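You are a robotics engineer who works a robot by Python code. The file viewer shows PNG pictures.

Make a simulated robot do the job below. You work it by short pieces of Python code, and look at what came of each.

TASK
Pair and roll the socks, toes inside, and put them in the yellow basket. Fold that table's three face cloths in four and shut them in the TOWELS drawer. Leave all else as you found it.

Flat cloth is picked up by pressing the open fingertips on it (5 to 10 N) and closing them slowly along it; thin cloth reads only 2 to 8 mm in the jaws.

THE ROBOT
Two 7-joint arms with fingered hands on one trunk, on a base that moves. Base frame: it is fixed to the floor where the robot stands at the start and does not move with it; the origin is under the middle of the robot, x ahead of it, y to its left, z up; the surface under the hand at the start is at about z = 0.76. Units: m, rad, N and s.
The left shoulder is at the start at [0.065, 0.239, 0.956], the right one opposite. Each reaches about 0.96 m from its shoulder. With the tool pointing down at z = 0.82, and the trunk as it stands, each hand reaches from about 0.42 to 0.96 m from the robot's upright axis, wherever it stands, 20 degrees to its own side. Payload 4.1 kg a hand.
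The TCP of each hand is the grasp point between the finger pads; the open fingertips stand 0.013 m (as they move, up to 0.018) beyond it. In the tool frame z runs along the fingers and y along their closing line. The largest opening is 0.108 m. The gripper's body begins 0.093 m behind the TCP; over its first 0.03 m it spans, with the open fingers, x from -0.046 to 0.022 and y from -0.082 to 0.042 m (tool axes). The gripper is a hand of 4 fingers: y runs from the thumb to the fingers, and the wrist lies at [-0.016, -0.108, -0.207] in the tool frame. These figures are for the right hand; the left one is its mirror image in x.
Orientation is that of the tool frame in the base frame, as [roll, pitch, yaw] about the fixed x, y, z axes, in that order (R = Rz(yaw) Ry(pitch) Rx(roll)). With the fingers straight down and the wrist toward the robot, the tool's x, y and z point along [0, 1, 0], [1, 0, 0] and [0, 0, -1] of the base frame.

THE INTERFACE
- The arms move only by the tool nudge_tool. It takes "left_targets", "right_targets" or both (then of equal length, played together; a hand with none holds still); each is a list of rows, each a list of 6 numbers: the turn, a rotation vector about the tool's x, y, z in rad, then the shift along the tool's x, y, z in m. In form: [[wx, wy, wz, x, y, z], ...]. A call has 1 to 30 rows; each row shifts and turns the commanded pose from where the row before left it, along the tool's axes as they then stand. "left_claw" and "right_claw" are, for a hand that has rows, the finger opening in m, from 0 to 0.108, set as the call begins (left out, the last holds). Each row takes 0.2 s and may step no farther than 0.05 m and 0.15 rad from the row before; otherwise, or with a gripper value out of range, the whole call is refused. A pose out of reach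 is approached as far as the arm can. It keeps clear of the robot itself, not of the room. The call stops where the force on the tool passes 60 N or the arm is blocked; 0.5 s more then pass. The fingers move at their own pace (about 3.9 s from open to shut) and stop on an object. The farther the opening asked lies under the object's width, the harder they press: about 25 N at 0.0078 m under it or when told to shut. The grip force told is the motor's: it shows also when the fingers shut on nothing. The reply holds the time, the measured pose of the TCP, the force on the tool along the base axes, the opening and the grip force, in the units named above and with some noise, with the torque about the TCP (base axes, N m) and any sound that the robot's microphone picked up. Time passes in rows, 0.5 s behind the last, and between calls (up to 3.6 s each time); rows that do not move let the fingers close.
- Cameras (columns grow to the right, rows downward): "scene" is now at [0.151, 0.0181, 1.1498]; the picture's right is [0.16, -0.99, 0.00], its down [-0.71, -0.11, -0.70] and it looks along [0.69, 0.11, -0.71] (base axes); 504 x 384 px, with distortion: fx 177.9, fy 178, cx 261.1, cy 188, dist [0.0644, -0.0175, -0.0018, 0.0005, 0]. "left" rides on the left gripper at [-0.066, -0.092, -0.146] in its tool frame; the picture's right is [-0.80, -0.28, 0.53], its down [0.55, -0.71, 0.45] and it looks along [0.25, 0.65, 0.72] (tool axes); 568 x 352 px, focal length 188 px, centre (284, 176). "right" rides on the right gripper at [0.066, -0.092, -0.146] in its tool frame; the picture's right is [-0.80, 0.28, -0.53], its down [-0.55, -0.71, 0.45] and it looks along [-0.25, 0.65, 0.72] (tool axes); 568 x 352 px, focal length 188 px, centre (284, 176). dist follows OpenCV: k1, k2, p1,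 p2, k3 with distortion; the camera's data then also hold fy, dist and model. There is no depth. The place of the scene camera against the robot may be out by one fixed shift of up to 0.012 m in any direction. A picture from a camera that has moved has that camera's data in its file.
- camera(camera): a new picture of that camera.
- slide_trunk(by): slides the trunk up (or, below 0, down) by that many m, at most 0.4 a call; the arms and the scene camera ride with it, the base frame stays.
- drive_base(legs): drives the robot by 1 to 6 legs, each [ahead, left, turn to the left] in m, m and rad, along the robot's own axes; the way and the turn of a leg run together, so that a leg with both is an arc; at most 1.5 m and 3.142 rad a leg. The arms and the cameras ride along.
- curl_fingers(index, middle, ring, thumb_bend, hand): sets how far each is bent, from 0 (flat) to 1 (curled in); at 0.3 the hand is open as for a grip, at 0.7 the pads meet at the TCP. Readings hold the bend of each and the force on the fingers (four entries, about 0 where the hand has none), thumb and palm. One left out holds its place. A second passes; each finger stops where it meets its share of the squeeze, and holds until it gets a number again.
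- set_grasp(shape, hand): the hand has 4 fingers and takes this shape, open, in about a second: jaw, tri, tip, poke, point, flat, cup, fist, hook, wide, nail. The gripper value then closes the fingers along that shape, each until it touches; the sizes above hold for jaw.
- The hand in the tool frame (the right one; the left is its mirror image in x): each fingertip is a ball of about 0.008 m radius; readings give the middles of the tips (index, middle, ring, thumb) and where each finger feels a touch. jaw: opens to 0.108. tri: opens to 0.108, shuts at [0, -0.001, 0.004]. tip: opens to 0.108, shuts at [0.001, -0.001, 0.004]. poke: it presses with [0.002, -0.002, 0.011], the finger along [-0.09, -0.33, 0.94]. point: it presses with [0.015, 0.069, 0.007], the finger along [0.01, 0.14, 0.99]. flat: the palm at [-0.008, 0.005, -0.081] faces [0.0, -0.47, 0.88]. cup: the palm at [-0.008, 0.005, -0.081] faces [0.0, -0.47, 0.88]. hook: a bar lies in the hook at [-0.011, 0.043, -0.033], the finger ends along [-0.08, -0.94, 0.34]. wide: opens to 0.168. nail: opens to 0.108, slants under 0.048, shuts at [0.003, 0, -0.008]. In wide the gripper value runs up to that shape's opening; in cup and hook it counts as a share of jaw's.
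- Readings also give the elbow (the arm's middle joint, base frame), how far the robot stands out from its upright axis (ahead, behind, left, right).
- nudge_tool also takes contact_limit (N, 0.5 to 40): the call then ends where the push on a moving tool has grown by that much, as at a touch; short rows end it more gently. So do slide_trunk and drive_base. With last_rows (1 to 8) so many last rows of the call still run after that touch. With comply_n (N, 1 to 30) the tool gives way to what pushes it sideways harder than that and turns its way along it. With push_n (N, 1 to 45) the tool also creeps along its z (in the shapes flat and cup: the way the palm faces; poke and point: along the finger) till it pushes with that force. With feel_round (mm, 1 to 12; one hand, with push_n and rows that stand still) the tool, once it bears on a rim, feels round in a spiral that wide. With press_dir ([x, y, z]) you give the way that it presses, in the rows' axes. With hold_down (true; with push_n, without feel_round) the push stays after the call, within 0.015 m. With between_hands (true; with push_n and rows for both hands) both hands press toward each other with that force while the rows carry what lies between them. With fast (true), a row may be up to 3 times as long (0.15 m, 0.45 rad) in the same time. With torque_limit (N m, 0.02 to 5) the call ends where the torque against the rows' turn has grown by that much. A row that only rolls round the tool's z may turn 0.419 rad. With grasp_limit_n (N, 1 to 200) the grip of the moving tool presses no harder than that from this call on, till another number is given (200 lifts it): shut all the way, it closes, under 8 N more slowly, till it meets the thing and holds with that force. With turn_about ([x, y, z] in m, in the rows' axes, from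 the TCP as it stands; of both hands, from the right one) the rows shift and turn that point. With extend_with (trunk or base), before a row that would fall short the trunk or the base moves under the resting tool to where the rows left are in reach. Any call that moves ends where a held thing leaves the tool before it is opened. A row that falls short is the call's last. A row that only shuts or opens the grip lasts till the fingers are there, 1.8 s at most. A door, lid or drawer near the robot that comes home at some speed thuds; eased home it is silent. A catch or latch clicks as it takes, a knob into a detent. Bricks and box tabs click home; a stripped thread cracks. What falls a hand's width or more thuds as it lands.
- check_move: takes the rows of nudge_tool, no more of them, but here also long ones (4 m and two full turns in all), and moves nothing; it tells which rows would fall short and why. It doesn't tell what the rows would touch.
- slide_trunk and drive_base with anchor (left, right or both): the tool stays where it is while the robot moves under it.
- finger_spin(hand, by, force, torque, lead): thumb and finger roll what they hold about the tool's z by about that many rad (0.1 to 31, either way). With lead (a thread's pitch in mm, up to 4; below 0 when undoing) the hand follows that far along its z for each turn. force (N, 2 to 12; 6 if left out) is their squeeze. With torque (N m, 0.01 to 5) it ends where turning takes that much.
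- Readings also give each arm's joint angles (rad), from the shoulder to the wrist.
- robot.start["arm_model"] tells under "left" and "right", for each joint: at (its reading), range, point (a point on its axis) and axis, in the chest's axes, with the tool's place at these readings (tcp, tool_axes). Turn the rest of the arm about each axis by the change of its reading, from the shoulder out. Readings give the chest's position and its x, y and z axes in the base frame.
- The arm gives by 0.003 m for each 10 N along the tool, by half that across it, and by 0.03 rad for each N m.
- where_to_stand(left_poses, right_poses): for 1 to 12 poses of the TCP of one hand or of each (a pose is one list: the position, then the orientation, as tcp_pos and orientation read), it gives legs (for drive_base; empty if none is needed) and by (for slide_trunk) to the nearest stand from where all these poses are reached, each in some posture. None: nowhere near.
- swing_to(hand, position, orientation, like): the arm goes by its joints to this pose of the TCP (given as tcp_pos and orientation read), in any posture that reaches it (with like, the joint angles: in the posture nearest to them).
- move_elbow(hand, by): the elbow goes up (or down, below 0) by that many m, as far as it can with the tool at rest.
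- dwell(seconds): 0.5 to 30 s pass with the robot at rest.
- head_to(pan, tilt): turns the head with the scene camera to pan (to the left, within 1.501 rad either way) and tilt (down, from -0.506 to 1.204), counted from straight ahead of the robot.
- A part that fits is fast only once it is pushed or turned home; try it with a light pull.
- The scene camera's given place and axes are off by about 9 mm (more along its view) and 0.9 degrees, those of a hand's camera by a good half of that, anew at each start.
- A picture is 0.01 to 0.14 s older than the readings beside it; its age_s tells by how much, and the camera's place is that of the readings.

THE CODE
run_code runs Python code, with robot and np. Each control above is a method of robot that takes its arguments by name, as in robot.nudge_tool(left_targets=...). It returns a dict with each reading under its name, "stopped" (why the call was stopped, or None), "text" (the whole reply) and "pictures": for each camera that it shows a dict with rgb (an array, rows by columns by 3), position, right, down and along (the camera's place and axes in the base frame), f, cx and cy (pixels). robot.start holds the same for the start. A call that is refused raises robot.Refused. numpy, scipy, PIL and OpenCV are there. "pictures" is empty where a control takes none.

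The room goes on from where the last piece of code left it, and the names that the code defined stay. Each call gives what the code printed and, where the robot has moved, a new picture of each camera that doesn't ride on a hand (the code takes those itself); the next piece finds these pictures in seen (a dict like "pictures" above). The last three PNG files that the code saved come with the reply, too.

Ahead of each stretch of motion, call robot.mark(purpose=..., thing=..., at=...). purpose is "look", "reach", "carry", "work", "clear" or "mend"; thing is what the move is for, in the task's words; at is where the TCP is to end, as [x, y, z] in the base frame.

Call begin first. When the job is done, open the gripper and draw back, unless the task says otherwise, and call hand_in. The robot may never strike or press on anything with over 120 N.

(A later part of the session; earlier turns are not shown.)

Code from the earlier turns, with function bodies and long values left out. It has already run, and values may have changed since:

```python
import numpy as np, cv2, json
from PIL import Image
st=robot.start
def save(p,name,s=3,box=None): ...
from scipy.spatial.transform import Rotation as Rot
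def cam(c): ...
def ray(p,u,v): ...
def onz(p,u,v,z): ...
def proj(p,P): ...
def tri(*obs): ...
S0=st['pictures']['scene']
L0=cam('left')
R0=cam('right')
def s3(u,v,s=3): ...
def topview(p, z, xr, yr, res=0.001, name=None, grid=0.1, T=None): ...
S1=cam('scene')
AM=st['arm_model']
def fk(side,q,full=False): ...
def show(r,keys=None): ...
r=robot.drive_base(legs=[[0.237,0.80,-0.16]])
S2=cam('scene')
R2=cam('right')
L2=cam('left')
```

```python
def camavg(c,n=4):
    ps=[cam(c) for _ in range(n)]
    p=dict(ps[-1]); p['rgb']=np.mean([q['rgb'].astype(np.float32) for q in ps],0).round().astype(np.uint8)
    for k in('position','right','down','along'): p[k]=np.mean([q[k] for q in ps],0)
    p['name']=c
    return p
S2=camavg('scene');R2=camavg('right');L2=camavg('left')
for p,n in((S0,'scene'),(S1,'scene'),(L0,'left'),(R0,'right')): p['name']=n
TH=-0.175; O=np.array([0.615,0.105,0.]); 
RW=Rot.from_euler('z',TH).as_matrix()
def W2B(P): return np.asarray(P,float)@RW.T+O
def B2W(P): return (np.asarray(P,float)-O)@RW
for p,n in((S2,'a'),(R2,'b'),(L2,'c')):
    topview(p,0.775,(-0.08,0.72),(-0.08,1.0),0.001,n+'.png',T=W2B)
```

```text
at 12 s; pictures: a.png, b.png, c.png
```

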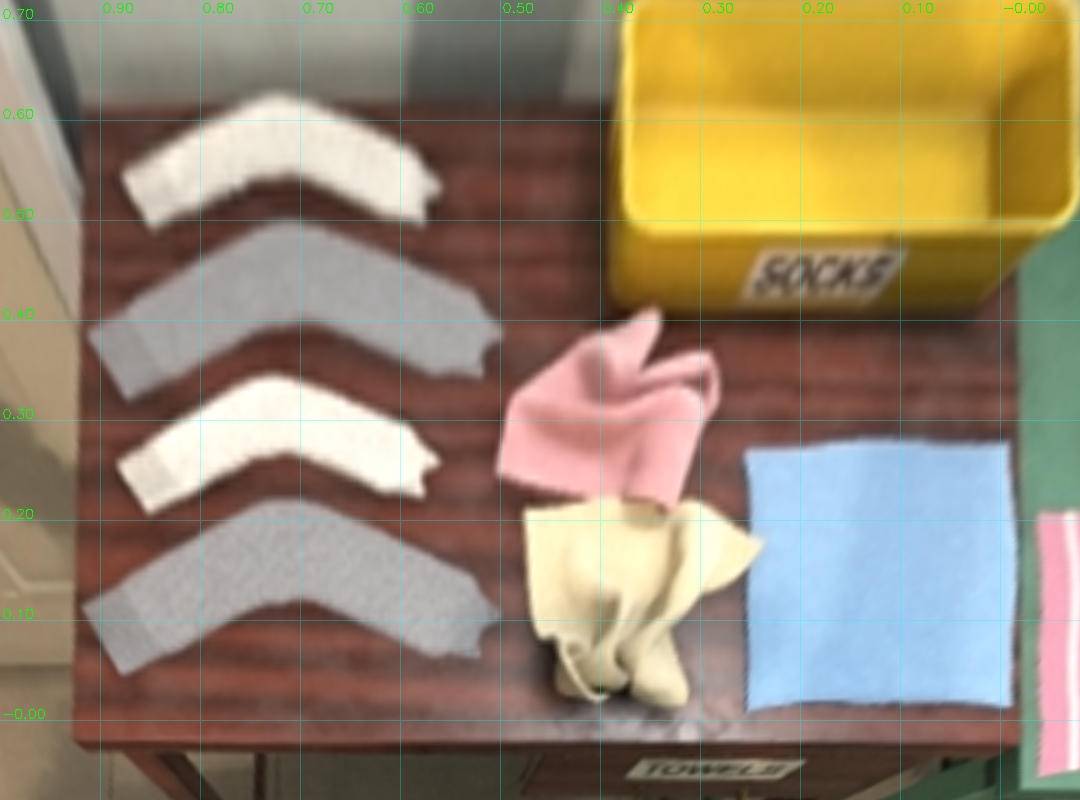

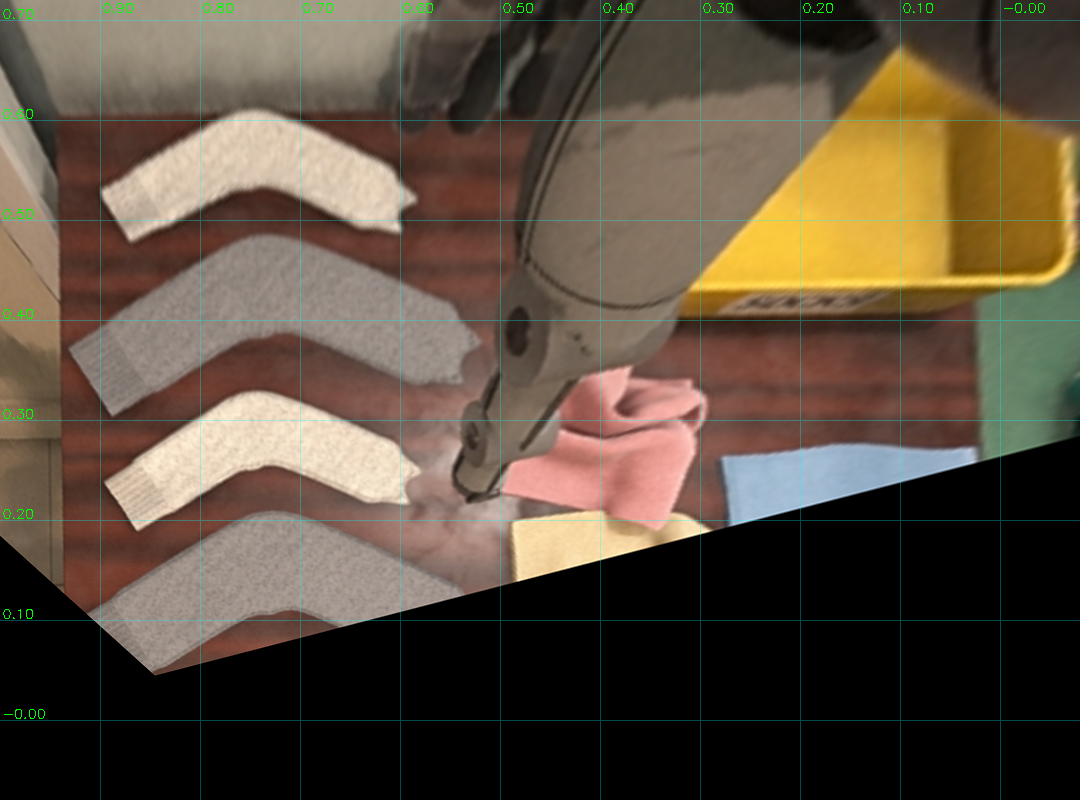

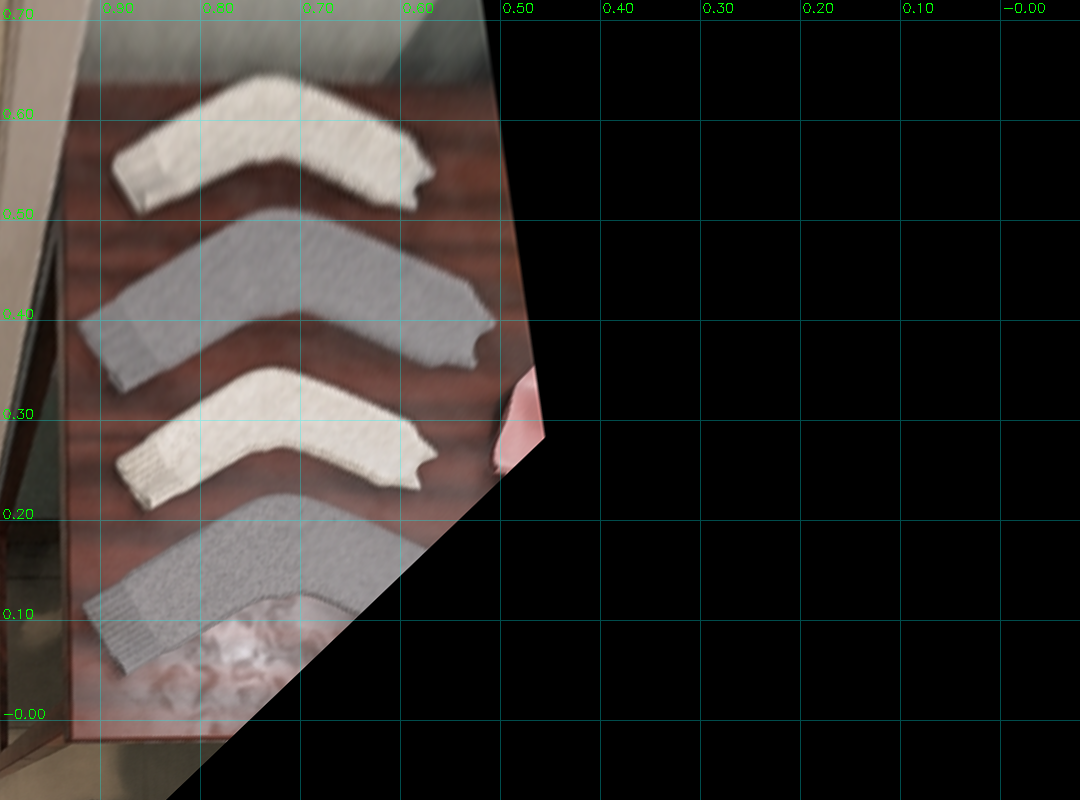

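```python
from scipy.optimize import least_squares
def tv(p,c,r): return tuple(proj(p,W2B([0.72-r*.001,1.0-c*.001,0.775]))[0])
F={} # name -> (kind, [(pic,u,v)])
def add(n,kind,*obs): F.setdefault(n,[kind,[]])[1].extend(obs)
tabl=dict(g1cf=((83,607),None,(83,607)),g1cn=((125,674),None,(124,674)),w1cf=((118,465),(105,483),(116,463)),w1cn=((149,514),(137,530),(148,510)),
w1tt=((441,462),(421,470),(438,454)),w1tn=((424,497),(408,504),(420,490)),g2cf=((88,334),(69,351),(79,324)),g2cn=((128,401),(111,415),(122,392)),
g2tt=((504,331),(482,342),(497,322)),g2tn=((483,377),(463,383),(476,367)),w2cf=((122,176),(101,193),(112,162)),w2cn=((155,227),(132,241),(140,213)),
w2tt=((443,187),(417,199),(435,172)),w2tn=((426,223),(401,233),(416,210)),bfl=((745,451),(722,457),None),bfr=((1009,442),None,None),bnl=((749,711),None,None),bnr=((1013,707),None,None))
for n,t in tabl.items():
    for p,q in zip((S2,R2,L2),t):
        if q: add(n,'cloth',(p,*tv(p,*q)))
add('bfl','cloth',(S0,*s3(669,353)),(R0,*s3(340,86,2)),(L0,*s3(605,89,2)),(S1,*s3(1387,432)))
add('bfr','cloth',(R0,*s3(546,267,2)))
add('bnl','cloth',(S0,*s3(574,436)),(L0,*s3(661,180,2)),(S1,*s3(1184,467)))
add('bnr','cloth',(S0,*s3(765,474)),(R0,*s3(352,471,2)),(S1,*s3(1448,656)))
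add('tnl','table',(S2,*tv(S2,75,742)),(L2,*tv(L2,70,740)))
add('tfl','table',(S2,*tv(S2,82,105)),(R2,*tv(R2,58,115)))
add('tnr','table',(S0,*s3(768,503)),(R0,*s3(326,543,2)),(S1,*s3(1418,690)))
add('pk1','free',(S0,*s3(793,531)),(R0,*s3(344,630,2)),(S2,*s3(1424,739)))
add('pk2','free',(S0,*s3(855,412)),(R0,*s3(553,338,2)),(S2,*s3(1281,546)))
add('foot','floor',(S0,*s3(180,553)),(S1,*s3(808,398)),(S2,*s3(208,808)),(L2,*s3(535,645,2)))
def pose(r,s): return np.array(r[s+'_tcp_pos']),Rot.from_euler('xyz',r[s+'_orientation']).as_matrix()
def tips(r,s):
    P,R=pose(r,s); return np.array(r[s+'_fingertips'])@R.T+P
r2=r
def crop(p,P,s=10,h=22):
    uv=proj(p,P); c=uv.mean(0).round().astype(int); c=np.clip(c,h,[p['rgb'].shape[1]-h,p['rgb'].shape[0]-h])
    im=cv2.resize(p['rgb'][c[1]-h:c[1]+h,c[0]-h:c[0]+h],None,fx=s,fy=s,interpolation=cv2.INTER_CUBIC)
    for u in uv: cv2.circle(im,tuple(((u-(c-h)+.5)*s-.5).round().astype(int).tolist()),3,(255,0,0),-1)
    print(c-h, uv.round(1).tolist())
    return im
ims=[crop(S2,tips(r2,'right')),crop(S0,tips(st,'left')[3:]),crop(S1,tips(st,'left')),crop(R2,tips(r2,'right')[3:]),crop(L2,tips(r2,'left')[3:]),crop(R2,tips(r2,'right')[:3]),crop(L2,tips(r2,'left')[:3]),crop(S2,tips(r2,'left')[:3])]
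Image.fromarray(np.vstack([np.hstack(ims[:4]),np.hstack(ims[4:])])).save('a.png')
```

```text
[223  73] [[239.6, 90.3], [245.6, 90.1], [251.5, 89.1], [242.5, 110.5]]
[ 19 152] [[40.5, 174.2]]
[289  99] [[322.8, 121.7], [319.3, 119.1], [316.3, 115.7], [286.2, 127.0]]
[246 265] [[268.0, 287.4]]
[277 263] [[299.1, 285.0]]
[282 154] [[290.8, 167.7], [303.3, 175.6], [316.6, 183.2]]
[241 153] [[276.5, 167.5], [263.5, 175.9], [250.3, 182.4]]
[  0 112] [[30.8, 134.7], [22.3, 134.3], [12.6, 132.7]]
at 12 s; pictures: a.png
```

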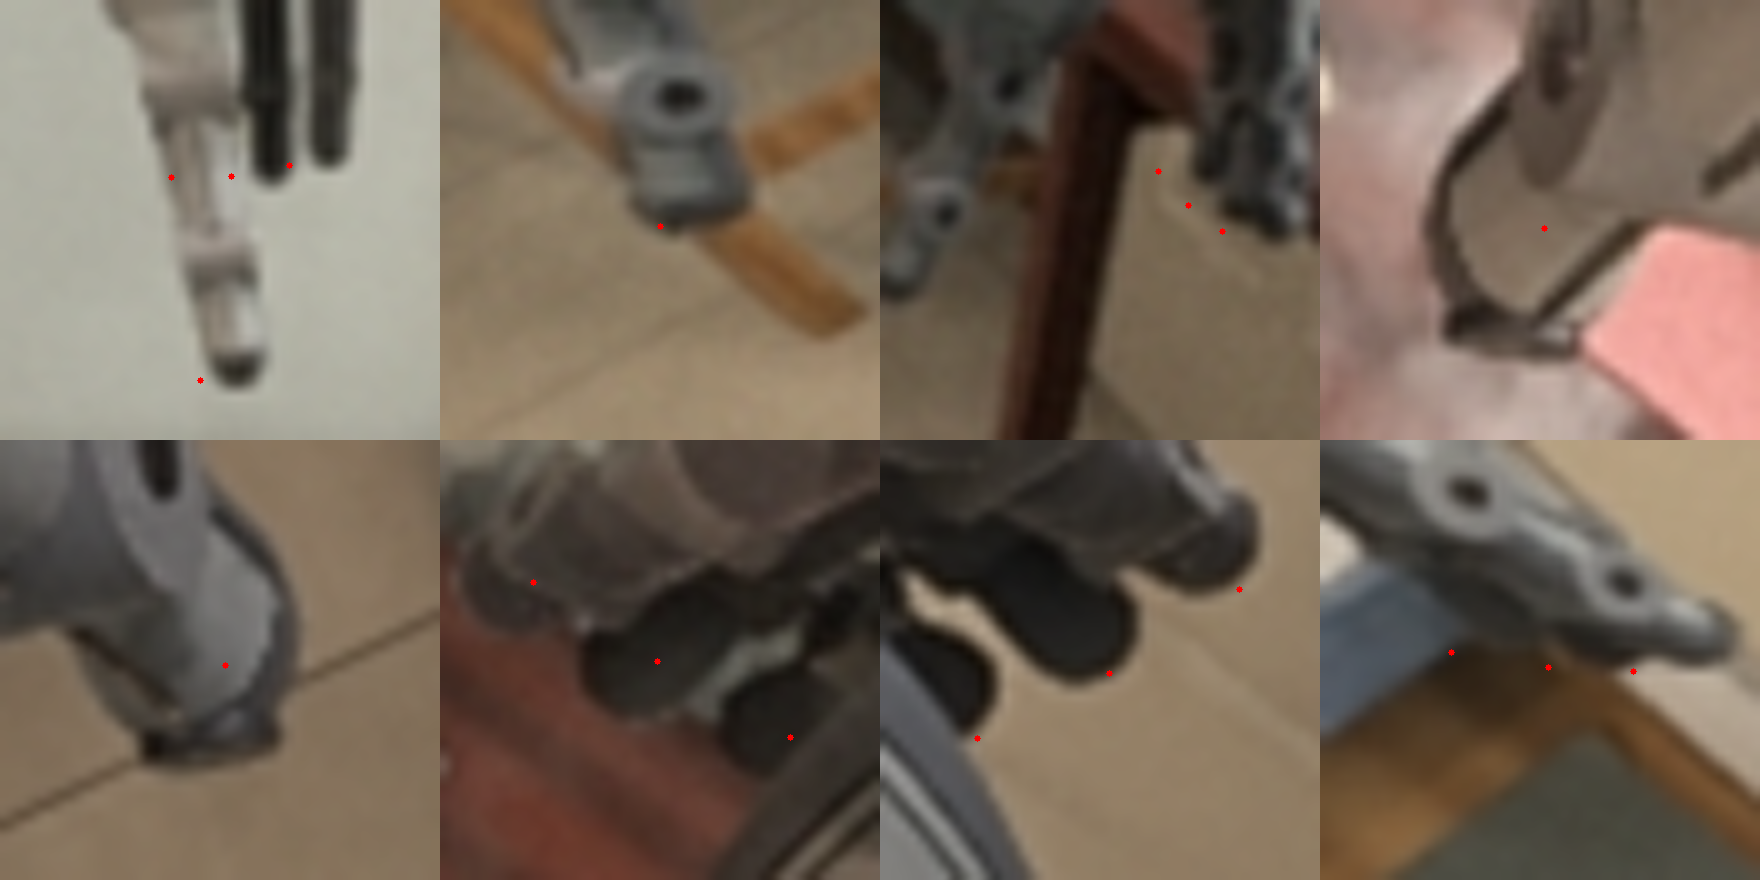

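```python
tr=tips(r2,'right');tl=tips(r2,'left');tl0=tips(st,'left')
KN=[(S2,tr[3],246.2,108.8,1),(S2,tr[1],249.8,88.8,1),(S2,tr[2],255.5,87.4,1),(S0,tl0[3],43.6,170.6,2),(S1,tl0[3],290.6,125.8,1),(S1,tl0[0],328.3,120,1.5),(S2,tl[0],38.1,130.9,2),
(R2,tr[0],289,167.6,2),(R2,tr[1],301.6,176.1,2),(R2,tr[2],315.1,180.6,2),(R2,tr[3],265.6,289.6,3),
(L2,tl[0],272.6,162.6,2),(L2,tl[1],260.6,171.6,2),(L2,tl[2],246.6,176.6,2),(L2,tl[3],298,286.6,3)]
CI={'scene':0,'left':1,'right':2}
def corr(p,x):
    d=x[6*CI[p['name']]:][:6]
    M=np.stack([p['right'],p['down'],p['along']],1); u,s_,vt=np.linalg.svd(M); M=u@vt
    q=dict(p); q['position']=np.array(p['position'])+M@d[:3]
    M=M@Rot.from_rotvec(d[3:]).as_matrix(); q['right'],q['down'],q['along']=M.T
    return q
def solve(zfix=None):
    names=list(F)
    X0=[]
    for n in names:
        p,u,v=F[n][1][0]; X0.append(onz(p,u,v,0 if F[n][0]=='floor' else 0.78))
    x0=np.r_[np.zeros(18),0.78,np.ravel(X0)]
    def res(x):
        o=[]; C={}
        def cc(p):
            if id(p) not in C: C[id(p)]=corr(p,x)
            return C[id(p)]
        for i,n in enumerate(names):
            P=x[19+3*i:][:3];k=F[n][0]
            for p,u,v in F[n][1]: o+=list((proj(cc(p),P)[0]-[u,v])/(2 if k=='floor' else 0.7))
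            if k=='cloth': o.append((P[2]-x[18]-0.003)/0.002)
            if k=='table': o.append((P[2]-x[18])/0.001)
            if k=='floor': o.append(P[2]/0.01)
        for p,P,u,v,s in KN: o+=list((proj(cc(p),P)[0]-[u,v])/s)
        o+=list(x[:18]/np.array([.009,.009,.012,.012,.012,.012]+[.004,.004,.005,.007,.007,.007]*2))
        if zfix: o.append((x[18]-zfix)/0.001)
        return np.array(o)
    s=least_squares(res,x0,loss='soft_l1')
    print('cost',s.cost,'n',len(s.fun),'rms',np.sqrt(np.mean(s.fun**2)));print(s.x[:18].reshape(3,6).round(4),'table z',s.x[18], 'sd',np.sqrt(np.linalg.inv(s.jac.T@s.jac)[18,18]))
    return s.x[:18],s.x[18],{n:s.x[19+3*i:][:3] for i,n in enumerate(names)}
CAL,ZT,PT=solve()
for n in PT: print(n,PT[n].round(3),B2W(PT[n]).round(3))
```

```text
cost 22.127196236212036 n 216 rms 0.5013502837804361
[[ 0.003   0.0025  0.0107  0.0042 -0.0255 -0.0085]
 [ 0.0011  0.0041  0.0067 -0.0029  0.0097  0.0003]
 [ 0.0015  0.0006  0.002   0.003   0.0048  0.0072]] table z 0.7791475506665746 sd 0.0016415307247237751
g1cf [0.877 0.995 0.783] [0.103 0.922 0.783]
g1cn [0.807 0.966 0.782] [0.039 0.882 0.782]
w1cf [1.007 0.94  0.783] [0.241 0.891 0.783]
w1cn [0.956 0.918 0.783] [0.195 0.86  0.783]
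w1tt [0.963 0.631 0.783] [0.251 0.578 0.783]
w1tn [0.933 0.651 0.781] [0.218 0.593 0.781]
g2cf [1.142 0.952 0.783] [0.372 0.926 0.783]
g2cn [1.072 0.923 0.783] [0.308 0.885 0.783]
g2tt [1.078 0.551 0.782] [0.378 0.519 0.782]
g2tn [1.04  0.576 0.781] [0.337 0.538 0.781]
w2cf [1.291 0.894 0.783] [0.528 0.894 0.783]
w2cn [1.24  0.873 0.781] [0.481 0.865 0.781]
w2tt [1.229 0.587 0.782] [0.52  0.582 0.782]
w2tn [1.198 0.609 0.781] [0.486 0.598 0.781]
bfl [0.924 0.339 0.782] [0.263 0.284 0.782]
bfr [0.89  0.092 0.782] [0.273 0.035 0.782]
bnl [0.675 0.378 0.784] [0.011 0.279 0.784]
bnr [0.639 0.131 0.785] [0.019 0.03  0.785]
tnl [0.753 1.028 0.779] [-0.025  0.933  0.779]
tfl [1.378 0.923 0.779] [0.608 0.938 0.779]
tnr [0.604 0.121 0.777] [-0.014  0.014  0.777]
pk1 [0.575 0.089 0.762] [-0.037 -0.023  0.762]
pk2 [0.831 0.049 0.762] [ 0.223 -0.018  0.762]
foot [ 9.910e-01  2.019e+00 -2.000e-03] [ 0.037  1.95  -0.002]
at 12 s; pictures: none, as the robot has not moved
```

```python
TH=-0.164; O=np.array([0.604,0.121,0.779]); RW=Rot.from_euler('z',TH).as_matrix()   # table frame: a inward, b left, h above the top
def look(c,n=3): return corr(camavg(c,n),CAL)
def TV(p,ar=(-0.06,0.68),br=(-0.06,0.98),res=0.001,h=0.003,name='a.png',grid=0.05,marks=()):
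    im=topview(p,h,ar,br,res,None,grid,T=W2B)
    for m in marks: cv2.circle(im,(int(round((br[1]-m[1])/res)),int(round((ar[1]-m[0])/res))),3,(255,0,0),-1)
    if name: Image.fromarray(im).save(name)
    return im
R00=np.array([[0,1,0],[1,0,0],[0,0,-1.]]).T
def ori(psi,tilt=0,side=0):
    # psi: heading of the tool's y in the table frame (deg); tilt: about tool x, + = wrist toward +y ; side: about horizontal y
    return Rot.from_euler('z',TH+np.radians(psi)).as_matrix()@R00@Rot.from_euler('y',np.radians(side)).as_matrix()@Rot.from_euler('x',np.radians(tilt)).as_matrix()
def PW(a,b,h,psi,tilt=0,side=0): return (W2B([a,b,h]),ori(psi,tilt,side))
def dirv(psi): return np.array([np.cos(np.radians(psi)),np.sin(np.radians(psi)),0])
LAST=r2
def cur(s): return pose(LAST,s)
def torows(p0,poses):
    rows=[];P,R=p0
    for Q,S in poses:
        rows.append(list(Rot.from_matrix(R.T@S).as_rotvec())+list(R.T@(Q-P)));P,R=Q,S
    return [[float(x) for x in r] for r in rows]
from scipy.interpolate import PchipInterpolator
from scipy.spatial.transform import Slerp
def seglen(ws,v,w):
    return np.array([max(np.linalg.norm(b[0]-a[0])/v,Rot.from_matrix(a[1].T@b[1]).magnitude()/w,1e-3) for a,b in zip(ws[:-1],ws[1:])])
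def path(ws,n,v=0.04,w=0.12,d=None,ease=0.5):
    d=seglen(ws,v,w) if d is None else d; t=np.r_[0,np.cumsum(d)]
    u=np.arange(1,n+1)/n; u=(1-ease)*u+ease*(u*u*(3-2*u)); tt=np.clip(u*t[-1],0,t[-1])
    Ps=np.array([x[0] for x in ws]); Pw=B2W(Ps)
    P=W2B(PchipInterpolator(t,Pw)(tt)) if len(ws)>2 else Ps[0]+np.outer(tt/t[-1],Ps[1]-Ps[0])
    R=Slerp(t,Rot.from_matrix([x[1] for x in ws]))(tt).as_matrix()
    return list(zip(P,R))
def okrows(rows): 
    a=np.array(rows); return np.linalg.norm(a[:,:3],axis=1).max()<0.149 and np.linalg.norm(a[:,3:],axis=1).max()<0.0495
def plan(L=None,R=None,v=0.04,w=0.12,n=None,start=None,ease=0.5):
    ws={s:[(start or {}).get(s) or cur(s)]+list(x) for s,x in(('left',L),('right',R)) if x}
    ds={s:seglen(x,v,w) for s,x in ws.items()}
    if len(ds)==2 and len(ds['left'])==len(ds['right']): m=np.maximum(ds['left'],ds['right']); ds={s:m for s in ds}
    n=n or max(1,int(np.ceil(max(d.sum() for d in ds.values()))))
    while True:
        out={s+'_targets':torows(ws[s][0],path(ws[s],n,d=ds[s],ease=ease)) for s in ws}
        if all(okrows(x) for x in out.values()): return out
        n+=1
def brief(r,sides=('left','right')):
    print('t',r['time_s'],'stopped:',r['stopped'])
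    for s in sides:
        P,R=pose(r,s); Rw=RW.T@R
        x=Rw[:,0]; psi=np.degrees(np.arctan2(x[1],x[0]))-90; psi=(psi+180)%360-180
        tilt=np.degrees(np.arctan2(-Rw[2,1],-Rw[2,2]))
        print(' ',s,'W',B2W(P).round(4),'psi %.1f tilt %.1f side %.1f'%(psi,tilt,np.degrees(np.arcsin(x[2]))),'F',r[s+'_wrist_force'],'open',r[s+'_opening'],'grip',r[s+'_grasp_force'],'ff',r[s+'_finger forces'],'q',np.round(r[s+'_joint angles'],2).tolist())
    known=set(st.keys())
    ex={k:v for k,v in r.items() if k not in known}
    if ex: print('  extra',ex)
    for l in r['text'].split('\n'):
        if l.split(':')[0] not in r: print('  >>',l)
def go(rows,quiet=False,**kw):
    global LAST
    n=len(next(iter(rows.values())))
    for i in range(0,n,30):
        LAST=robot.nudge_tool(**{k:v[i:i+30] for k,v in rows.items()},**kw)
        if LAST['stopped']: break
    if not quiet or LAST['stopped']: brief(LAST,[k.split('_')[0] for k in rows])
    return LAST
def chk(rows):
    n=len(next(iter(rows.values())))
    r=robot.check_move(**{k:v[:30] for k,v in rows.items()}); print(n,'rows:',r['text'])
def mark(purpose,thing,w): robot.mark(purpose=purpose,thing=thing,at=[float(x) for x in W2B(w[:3])])
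for n in PT: print(n,B2W(PT[n]).round(3))
TV(corr(S2,CAL)); TV(corr(R2,CAL),(0,0.65),(0.42,0.95),0.0006,name='b.png');
brief(r2)
```

```text
g1cf [0.127 0.907 0.004]
g1cn [0.062 0.867 0.003]
w1cf [0.264 0.874 0.004]
w1cn [0.218 0.844 0.004]
w1tt [0.271 0.561 0.004]
w1tn [0.238 0.576 0.002]
g2cf [0.396 0.908 0.004]
g2cn [0.331 0.867 0.004]
g2tt [0.397 0.501 0.003]
g2tn [0.356 0.521 0.002]
w2cf [0.551 0.874 0.004]
w2cn [0.504 0.845 0.002]
w2tt [0.54  0.562 0.003]
w2tn [0.506 0.579 0.002]
bfl [0.28  0.267 0.003]
bfr [0.287 0.018 0.003]
bnl [0.028 0.265 0.005]
bnr [0.033 0.016 0.006]
tnl [-0.001  0.919 -0.   ]
tfl [0.632 0.917 0.   ]
tnr [ 0.     0.    -0.002]
pk1 [-0.024 -0.037 -0.017]
pk2 [ 0.236 -0.034 -0.017]
foot [ 0.072  1.935 -0.781]
t 11.5 stopped: None
  left W [0.0228 1.1185 0.3089] psi 0.2 tilt 0.1 side -0.2 F [0.5, -0.5, -1.5] open 0.1076 grip 0.1 ff [0.0, 0.1, 0.0, 0.1, 0.0, 0.0] q [-0.24, 1.38, 0.79, 2.3, 1.46, -1.55, 0.54]
  right W [0.2644 0.6623 0.3083] psi 0.3 tilt 0.2 side 0.0 F [-0.6, -2.3, -0.2] open 0.1079 grip 0.1 ff [0.1, 0.1, 0.0, 0.0, 0.0, 0.0] q [1.76, 0.56, -1.22, 1.37, -1.94, 1.47, -1.96]
at 12 s; pictures: a.png, b.png
```

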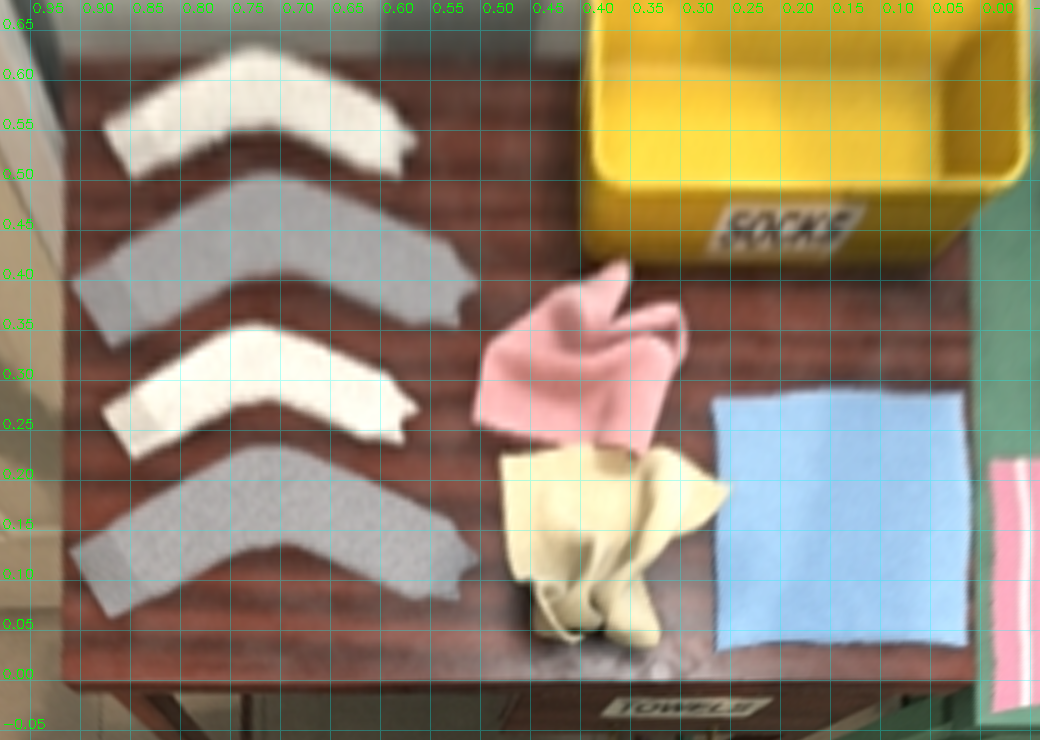

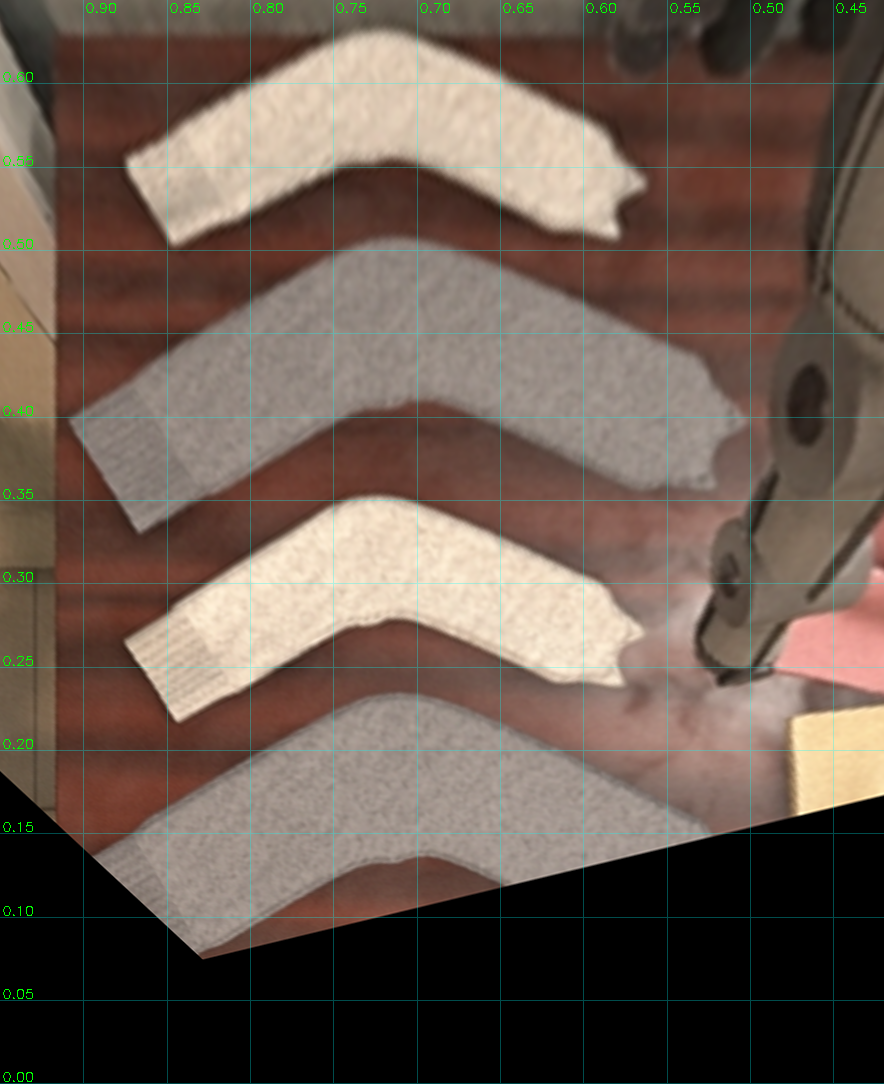

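```python
gR=(0.4035,0.565,67.5); gL=(0.3875,0.850,-58.5)
rows=plan(L=[PW(gL[0]-0.03,gL[1]+0.01,0.12,gL[2]+8),PW(*gL[:2],0.045,gL[2])],R=[PW(gR[0]-0.01,gR[1],0.12,gR[2]-8),PW(*gR[:2],0.045,gR[2])])
chk(rows)
r=robot.check_move(**rows); print(r.keys())
```

```text
15 rows: right hand would fall short: row 8, 9, 10, 11, 12, 13, 14, 15 (row 8: joint 7 at its end (1 is at the shoulder); short by 0.01 m and 0.035 rad; another posture of the arm reaches the last pose; with extend_with the robot looks for a place from which the rows are in reach)
left fingertips at the last pose, as now bent (base frame): [[1.138, 0.835, 0.821], [1.156, 0.842, 0.821], [1.173, 0.848, 0.825], [1.107, 0.955, 0.823]]
right fingertips at the last pose, as now bent (base frame): [[1.118, 0.668, 0.821], [1.134, 0.659, 0.821], [1.15, 0.649, 0.825], [1.067, 0.556, 0.823]]
dict_keys(['stopped', 'text', 'right hand would fall short', 'left fingertips at the last pose, as now bent (base frame)', 'right fingertips at the last pose, as now bent (base frame)', 'pictures'])
at 12 s; pictures: scene
```

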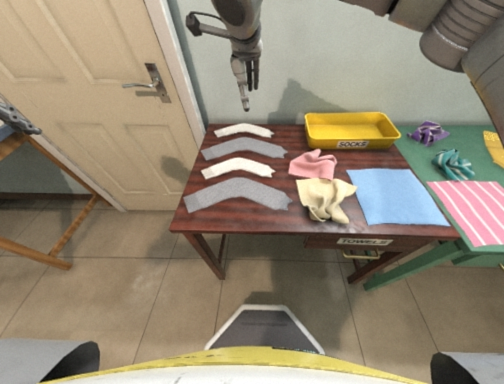

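```python
def chest(r=None):
    r=r or LAST; return np.array(r['chest position']),np.array(r['chest axes']).T
def fkb(side,q,ch=None):
    c,A=ch or chest(); P,R,pts,axs=fk(side,q,True); return c+A@P,A@R,pts@A.T+c,axs@A.T
for s in('left','right'):
    P,R,pts,_=fkb(s,LAST[s+'_joint angles']); print(s,P-cur(s)[0],Rot.from_matrix(R.T@cur(s)[1]).magnitude(),pts[3],LAST[s+'_elbow'])
A_=np.array(LAST['chest axes']);print(A_)
```

```text
left [-0.003482   -0.00136589  0.00255244] 0.002288186204418094 [0.44764732 1.38224002 1.10421562] [0.447, 1.382, 1.105]
right [-0.00331438 -0.00169718  0.00256562] 0.0035931736553021293 [0.71163694 0.43378957 1.27754994] [0.711, 0.433, 1.277]
[[ 0.9872 -0.1592 -0.0035]
 [ 0.1592  0.9872 -0.0025]
 [ 0.0038  0.0019  1.    ]]
at 12 s; pictures: none, as the robot has not moved
```

```python
LIM={s:np.array(AM[s]['range']) for s in('left','right')}
def ik(side,T,q0,ch=None,it=60,center=0.05):
    q=np.array(q0,float);lo,hi=LIM[side].T;mid=(lo+hi)/2;half=(hi-lo)/2;ch=ch or chest()
    for i in range(it):
        P,R,pts,axs=fkb(side,q,ch)
        e=np.r_[T[0]-P,0.3*Rot.from_matrix(T[1]@R.T).as_rotvec()]
        J=np.vstack([np.cross(axs,P-pts).T,0.3*axs.T])
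        Ji=J.T@np.linalg.inv(J@J.T+1e-4*np.eye(6))
        g=-((q-mid)/half)**5*center*4*(i<it-8)
        dq=Ji@e+(np.eye(7)-Ji@J)@g
        m=np.abs(dq).max(); q=np.clip(q+dq*min(1,0.3/max(m,1e-9)),lo+0.02,hi-0.02)
    P,R,pts,axs=fkb(side,q,ch)
    return q,np.linalg.norm(T[0]-P)+0.3*Rot.from_matrix(T[1]@R.T).magnitude(),pts[3]
rng=np.random.default_rng(0)
def allik(side,T,n=25,ch=None):
    out=[]
    for i in range(n):
        q,e,el=ik(side,T,rng.uniform(*LIM[side].T),ch,it=90)
        if e<0.003 and not any(np.abs(q-o[0]).max()<0.5 for o in out): out.append((q,el))
    for q,el in out: print('  ',q.round(2),'elbow W',B2W(el).round(2))
    return out
for T in (PW(*gR[:2],0.02,67.5),PW(0.12,0.55,0.02,67.5,-30),PW(0.12,0.55,0.02,67.5,55),PW(0.12,0.85,0.02,121,55),PW(0.1,0.5,0.02,0)):
    print('R',B2W(T[0]).round(2)); allik('right',T)
print('L');allik('left',PW(*gL[:2],0.02,gL[2]));
```

```text
R [0.4  0.56 0.02]
   [ 1.33  0.25 -1.81  0.19 -0.41  0.98  1.81] elbow W [0.05 0.39 0.28]
   [ 1.38 -0.06  1.    0.29 -0.14 -1.23 -1.2 ] elbow W [0.05 0.46 0.31]
   [ 1.54  0.11 -2.53  0.21 -2.84 -0.96 -1.22] elbow W [0.06 0.44 0.33]
   [ 1.24  0.32 -0.96  0.73  1.56 -1.01 -0.73] elbow W [0.05 0.35 0.28]
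R [0.12 0.55 0.02]
   [ 0.72  0.99 -1.29  1.85 -0.77  0.1   1.75] elbow W [-0.11  0.08  0.22]
   [ 0.23  0.45 -0.29  1.77 -1.77  0.98  2.22] elbow W [-0.22  0.21  0.04]
   [ 0.19  0.45 -0.4   2.15  1.07 -1.01 -0.48] elbow W [-0.23  0.21  0.04]
   [ 1.38  1.   -1.93  2.15  2.26  0.38 -0.9 ] elbow W [-0.01  0.13  0.39]
   [ 1.14  1.04 -1.59  1.86 -2.45 -0.08 -2.55] elbow W [-0.04  0.1   0.33]
   [ 0.72  1.01 -1.35  2.03  0.19 -0.1   0.78] elbow W [-0.11  0.08  0.23]
R [0.12 0.55 0.02]
   [ 1.51  0.41 -1.69  1.64  1.62 -1.44  0.33] elbow W [0.07 0.35 0.37]
   [ 1.74  0.3  -2.14  1.23 -1.07  1.16  2.98] elbow W [0.07 0.41 0.44]
R [0.12 0.85 0.02]
R [0.1  0.5  0.02]
   [ 0.21  0.05 -0.57  2.19 -0.23 -1.8   0.55] elbow W [-0.23  0.36  0.  ]
   [ 0.52  0.57 -0.99  2.29  0.15 -1.77  1.25] elbow W [-0.12  0.19  0.1 ]
   [ 0.93  0.83 -1.47  2.34  0.33 -1.58  1.75] elbow W [-0.04  0.15  0.24]
   [ 1.36  0.84 -1.58  2.14 -2.46  1.35 -1.35] elbow W [0.02 0.18 0.37]
L
   [1.41 0.03 2.06 0.95 2.26 1.44 1.2 ] elbow W [0.05 0.78 0.3 ]
   [ 1.18  0.71 -1.43  0.58 -0.78  0.93  1.87] elbow W [0.02 0.99 0.3 ]
   [ 1.61  0.51 -2.54  0.64 -2.74 -0.83 -1.46] elbow W [0.06 0.9  0.4 ]
   [ 0.97  0.6  -0.59  1.    1.36 -1.19 -0.73] elbow W [0.   0.98 0.23]
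   [ 1.35  0.05  1.5   0.63 -0.51 -1.45 -1.49] elbow W [0.05 0.8  0.29]
at 12 s; pictures: none, as the robot has not moved
```

```python
def swing(s,T,like=None):
    global LAST
    kw=dict(hand=s,position=[float(x) for x in T[0]],orientation=[float(x) for x in Rot.from_matrix(T[1]).as_euler('xyz')])
    if like is not None: kw['like']=[float(x) for x in like]
    LAST=robot.swing_to(**kw); brief(LAST,[s]); return LAST
T=PW(0.33,0.55,0.2,55)
q,e,el=ik('right',T,[1.2,0.4,-0.96,1.0,1.5,-1.1,-0.6]); print(q.round(2),e)
mark('reach','far grey sock',(*gR[:2],0.02))
swing('right',T,q)
rows=plan(L=[PW(gL[0]-0.03,gL[1]+0.01,0.12,gL[2]+8),PW(*gL[:2],0.045,gL[2])],R=[PW(gR[0]-0.02,gR[1],0.11,gR[2]-4),PW(*gR[:2],0.045,gR[2])])
chk(rows)
```

```text
[ 1.3   0.72 -1.01  1.56  1.38 -1.1   0.11] 2.6251614246460497e-16
t 16.6 stopped: None
  right W [0.3308 0.5498 0.2003] psi 55.2 tilt 0.0 side -0.0 F [0.4, -0.8, -0.7] open 0.1079 grip 0.1 ff [0.1, 0.0, 0.0, 0.1, 0.0, 0.1] q [1.29, 0.72, -0.99, 1.57, 1.38, -1.11, 0.11]
15 rows: every row is in reach
left fingertips at the last pose, as now bent (base frame): [[1.139, 0.836, 0.821], [1.157, 0.843, 0.821], [1.173, 0.849, 0.825], [1.108, 0.955, 0.823]]
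right fingertips at the last pose, as now bent (base frame): [[1.119, 0.669, 0.82], [1.135, 0.66, 0.82], [1.15, 0.65, 0.824], [1.067, 0.557, 0.822]]
at 17 s; pictures: scene
```

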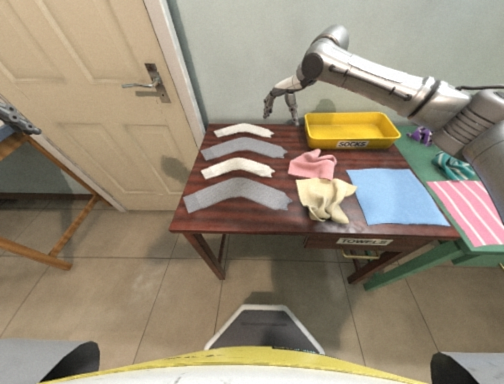

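```python
go(rows,left_claw=0.05,right_claw=0.05)
def hands(name='h.png',s=1.6,sides=('left','right'),n=2):
    ps=[look(c,n) for c in sides]
    Image.fromarray(np.hstack([cv2.resize(p['rgb'],None,fx=s,fy=s,interpolation=cv2.INTER_CUBIC) for p in ps])).save(name); return ps
Lp,Rp=hands()
for s in('left','right'): print(s,LAST[s+'_fingertips'],LAST[s+'_bend'],B2W(tips(LAST,s)).round(3).tolist())
mk=list(B2W(tips(LAST,'left')))+list(B2W(tips(LAST,'right')))
a=TV(Lp,(0.25,0.55),(0.7,0.96),0.0005,name=None,marks=mk);b=TV(Rp,(0.25,0.55),(0.44,0.7),0.0005,name=None,marks=mk)
Image.fromarray(np.hstack([a,b])).save('a.png')
```

```text
t 20.9 stopped: None
  left W [0.387  0.8504 0.046 ] psi -58.3 tilt -0.0 side -0.3 F [0.3, -1.3, -0.3] open 0.0508 grip 0.1 ff [0.0, 0.1, 0.0, 0.0, 0.0, 0.0] q [1.01, 0.69, -0.7, 1.1, 1.46, -1.16, -0.65]
  right W [0.4037 0.5653 0.045 ] psi 67.1 tilt 0.1 side 0.2 F [-0.4, -1.1, 0.1] open 0.0505 grip 0.1 ff [0.0, 0.0, 0.0, 0.0, 0.0, 0.1] q [1.25, 0.38, -0.97, 0.87, 1.54, -1.03, -0.62]
  extra {"left joints allow a turn about the tool's z of": [0.349, -2.618], "right joints allow a turn about the tool's z of": [2.269, -0.175]}
left [[-0.0094, 0.032, 0.0042], [0.0104, 0.033, 0.003], [0.0265, 0.0339, -0.0002], [0.0023, -0.0331, 0.0034]] [0.52, 0.52, 0.51, 0.5] [[0.396, 0.818, 0.042], [0.413, 0.828, 0.043], [0.427, 0.835, 0.046], [0.372, 0.88, 0.043]]
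right [[0.0097, 0.0321, 0.0046], [-0.0099, 0.0321, 0.0041], [-0.0271, 0.0321, -0.0002], [-0.0032, -0.0343, 0.0028]] [0.52, 0.52, 0.51, 0.51] [[0.407, 0.599, 0.04], [0.425, 0.591, 0.041], [0.441, 0.584, 0.045], [0.393, 0.532, 0.042]]
at 21 s; pictures: scene, h.png, a.png
```

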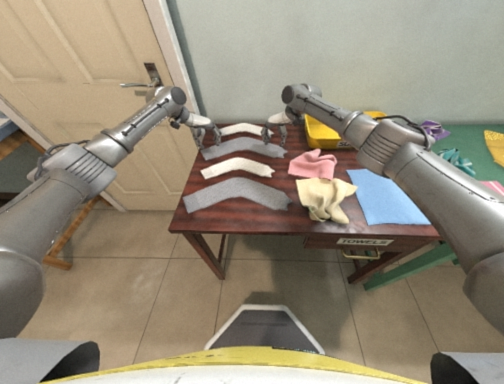

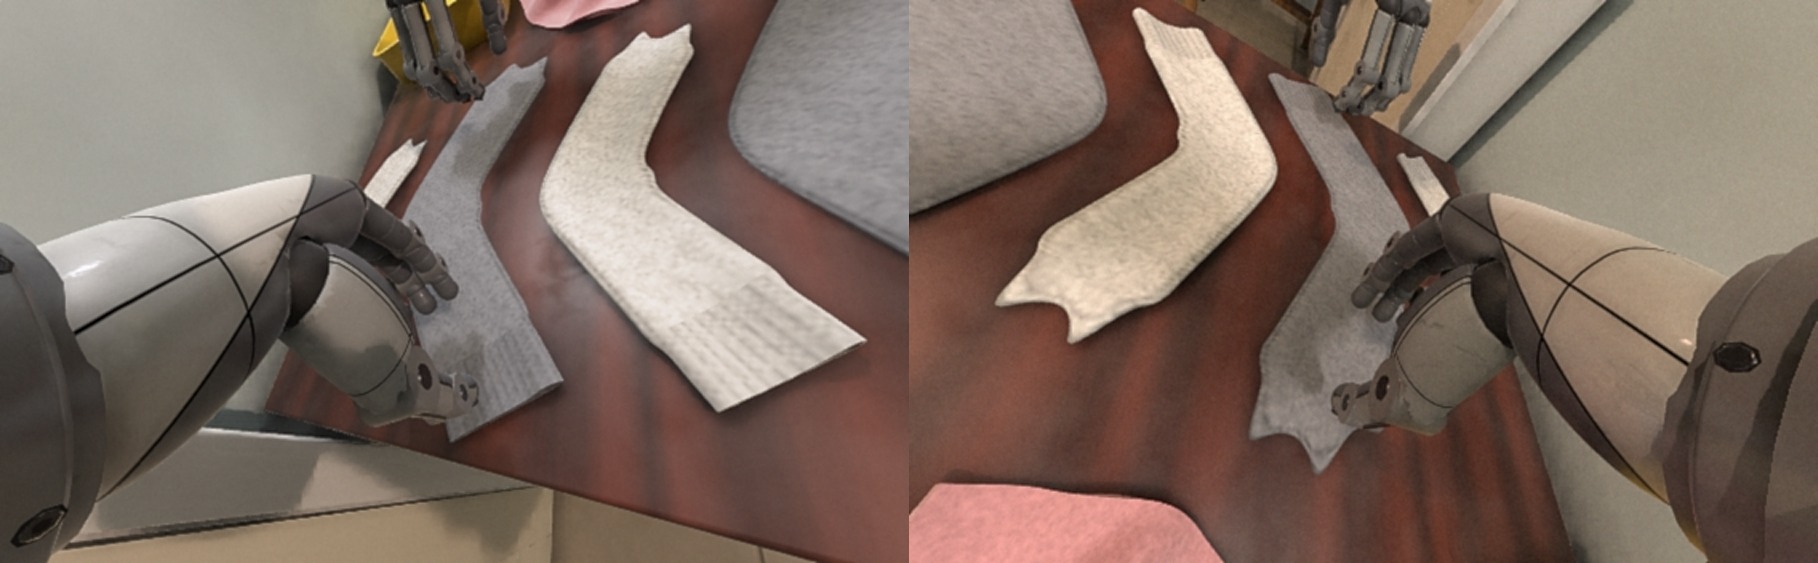

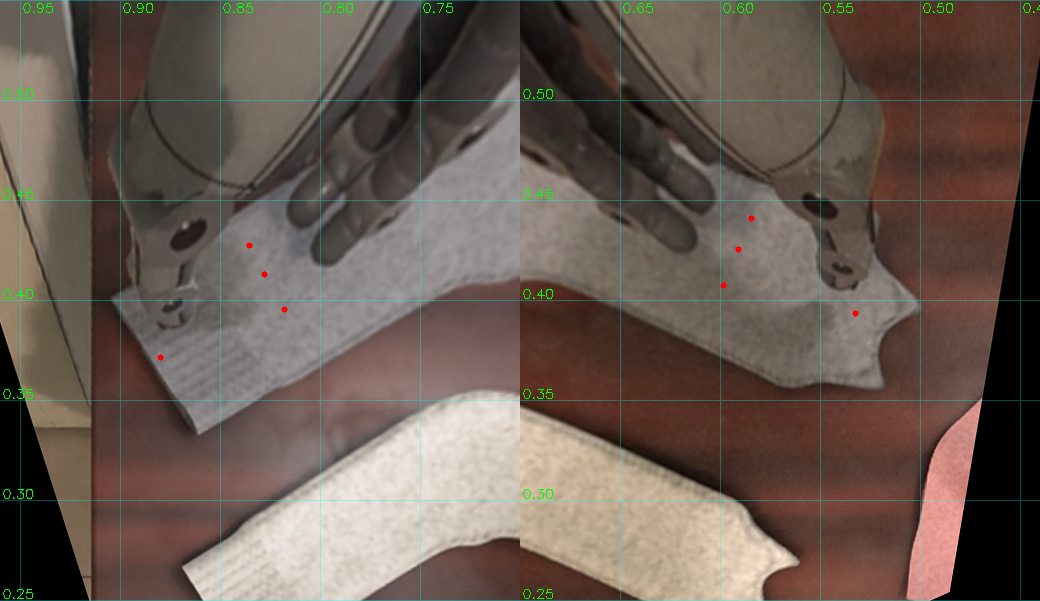

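```python
gL=(gL[0]+0.003,gL[1]-0.005,gL[2])
rows=plan(L=[PW(*gL[:2],0.022,gL[2],-1)],R=[PW(*gR[:2],0.022,gR[2],-1)],v=0.012)
go(rows)
Z=[0,0,0,0,0,0]
go(dict(left_targets=[Z]*5,right_targets=[Z]*5),push_n=7)
for s in('left','right'): print(s,LAST[s+'_fingertips'],B2W(tips(LAST,s)).round(4).tolist())
hands();
```

```text
t 22.6 stopped: None
  left W [0.3904 0.8449 0.0225] psi -58.4 tilt -1.0 side 0.2 F [0.3, -0.5, -0.8] open 0.0508 grip 0.1 ff [0.0, 0.0, 0.1, 0.0, 0.0, 0.0] q [0.99, 0.65, -0.7, 1.06, 1.45, -1.12, -0.69]
  right W [0.4029 0.5649 0.0218] psi 67.6 tilt -1.1 side -0.2 F [1.3, -1.6, -2.7] open 0.0505 grip 0.1 ff [0.0, 0.0, 0.1, 0.1, 0.0, 0.0] q [1.21, 0.36, -0.96, 0.84, 1.54, -0.99, -0.67]
  extra {"left joints allow a turn about the tool's z of": [0.349, -2.618], "right joints allow a turn about the tool's z of": [2.269, 0.0]}
t 24.1 stopped: None
  left W [0.3899 0.8443 0.0153] psi -58.3 tilt -0.9 side 0.3 F [-1.0, 0.9, 8.2] open 0.0502 grip 0.1 ff [0.0, 0.1, 0.1, 0.0, 0.1, 0.0] q [0.99, 0.64, -0.7, 1.03, 1.45, -1.11, -0.71]
  right W [0.403  0.5643 0.0141] psi 67.6 tilt -1.0 side -0.3 F [0.0, -2.0, 7.6] open 0.0508 grip 0.0 ff [0.0, 0.1, 0.0, 0.0, 0.1, 0.1] q [1.22, 0.34, -0.95, 0.79, 1.54, -0.99, -0.71]
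  extra {'left_mean force': [0.38, 0.15, 3.53], 'right_mean force': [0.15, -1.94, 3.58], "left joints allow a turn about the tool's z of": [0.175, -2.618], "right joints allow a turn about the tool's z of": [2.094, 0.0]}
left [[-0.0094, 0.032, 0.0042], [0.0104, 0.033, 0.003], [0.0265, 0.0339, -0.0002], [0.0023, -0.0331, 0.0034]] [[0.3987, 0.8121, 0.0116], [0.4161, 0.8216, 0.0129], [0.4302, 0.8294, 0.0162], [0.3745, 0.8736, 0.0114]]
right [[0.0097, 0.0321, 0.0046], [-0.0102, 0.0329, 0.0032], [-0.0271, 0.0321, -0.0002], [-0.0022, -0.0331, 0.0027]] [[0.4063, 0.5977, 0.01], [0.425, 0.5908, 0.0115], [0.4403, 0.5836, 0.015], [0.3924, 0.5329, 0.0108]]
at 24 s; pictures: scene, h.png
```

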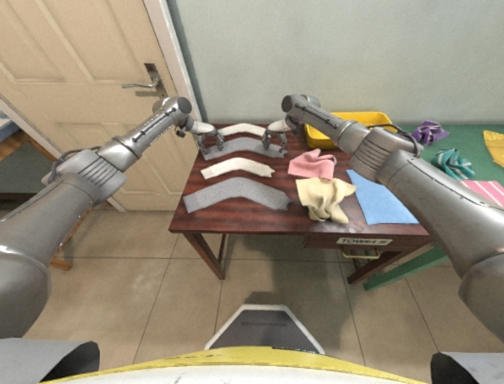

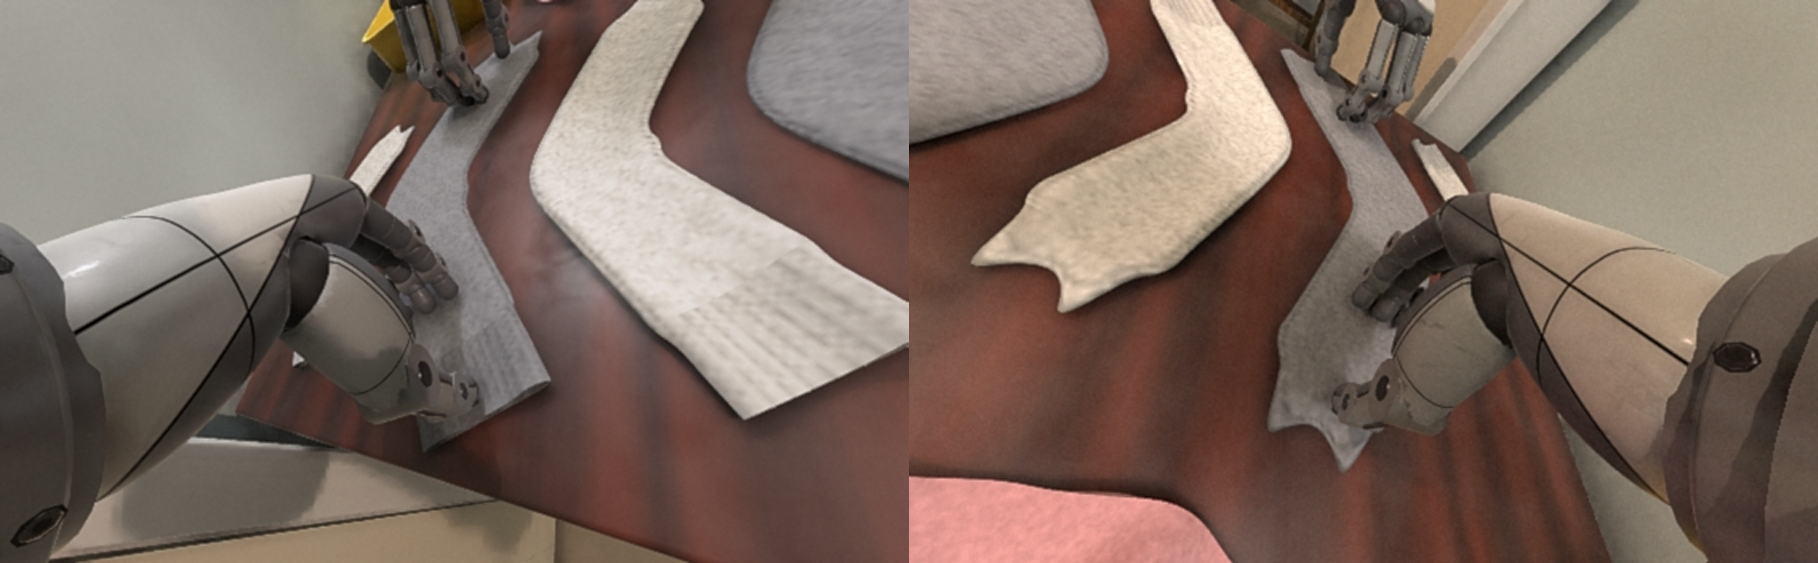

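```python
rw=[[0,0,0,0,0.0024,0]]*9+[Z]*3
go(dict(left_targets=rw,right_targets=rw),push_n=7,left_claw=0,right_claw=0)
for s in('left','right'): print(s,LAST[s+'_fingertips'],B2W(tips(LAST,s)).round(4).tolist())
hands();
```

```text
t 27.0 stopped: None
  left W [0.4013 0.8253 0.0161] psi -58.4 tilt -1.0 side 0.3 F [0.0, -0.5, 8.1] open 0.0 grip 24.8 ff [0.0, 0.0, 0.0, 0.0, 0.0, 0.1] q [1.03, 0.59, -0.7, 0.96, 1.44, -1.1, -0.72]
  right W [0.4125 0.585  0.0147] psi 67.7 tilt -1.1 side -0.3 F [-3.0, -2.7, 5.0] open 0.0 grip 25.1 ff [0.0, 0.0, 0.0, 0.1, 0.0, 0.0] q [1.28, 0.24, -0.92, 0.59, 1.57, -1.0, -0.8]
  extra {'left_mean force': [0.03, -0.12, 8.29], 'right_mean force': [-2.32, -1.92, 6.78], "left joints allow a turn about the tool's z of": [0.175, -2.443], "right joints allow a turn about the tool's z of": [1.92, 0.0]}
left [[-0.0099, 0.0045, 0.0055], [0.0098, 0.0035, 0.0036], [0.0266, 0.0011, 0.0005], [-0.0009, -0.0098, 0.005]] [[0.3953, 0.8162, 0.0106], [0.4116, 0.8274, 0.0126], [0.4246, 0.8383, 0.0158], [0.3955, 0.8331, 0.0109]]
right [[0.0094, 0.0005, 0.0033], [-0.0103, 0.0019, 0.0037], [-0.0266, 0.0009, -0.0005], [-0.0002, -0.0129, 0.0037]] [[0.4041, 0.5891, 0.0114], [0.4228, 0.5829, 0.0111], [0.4375, 0.5757, 0.0154], [0.4079, 0.5731, 0.0107]]
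at 27 s; pictures: scene, h.png
```

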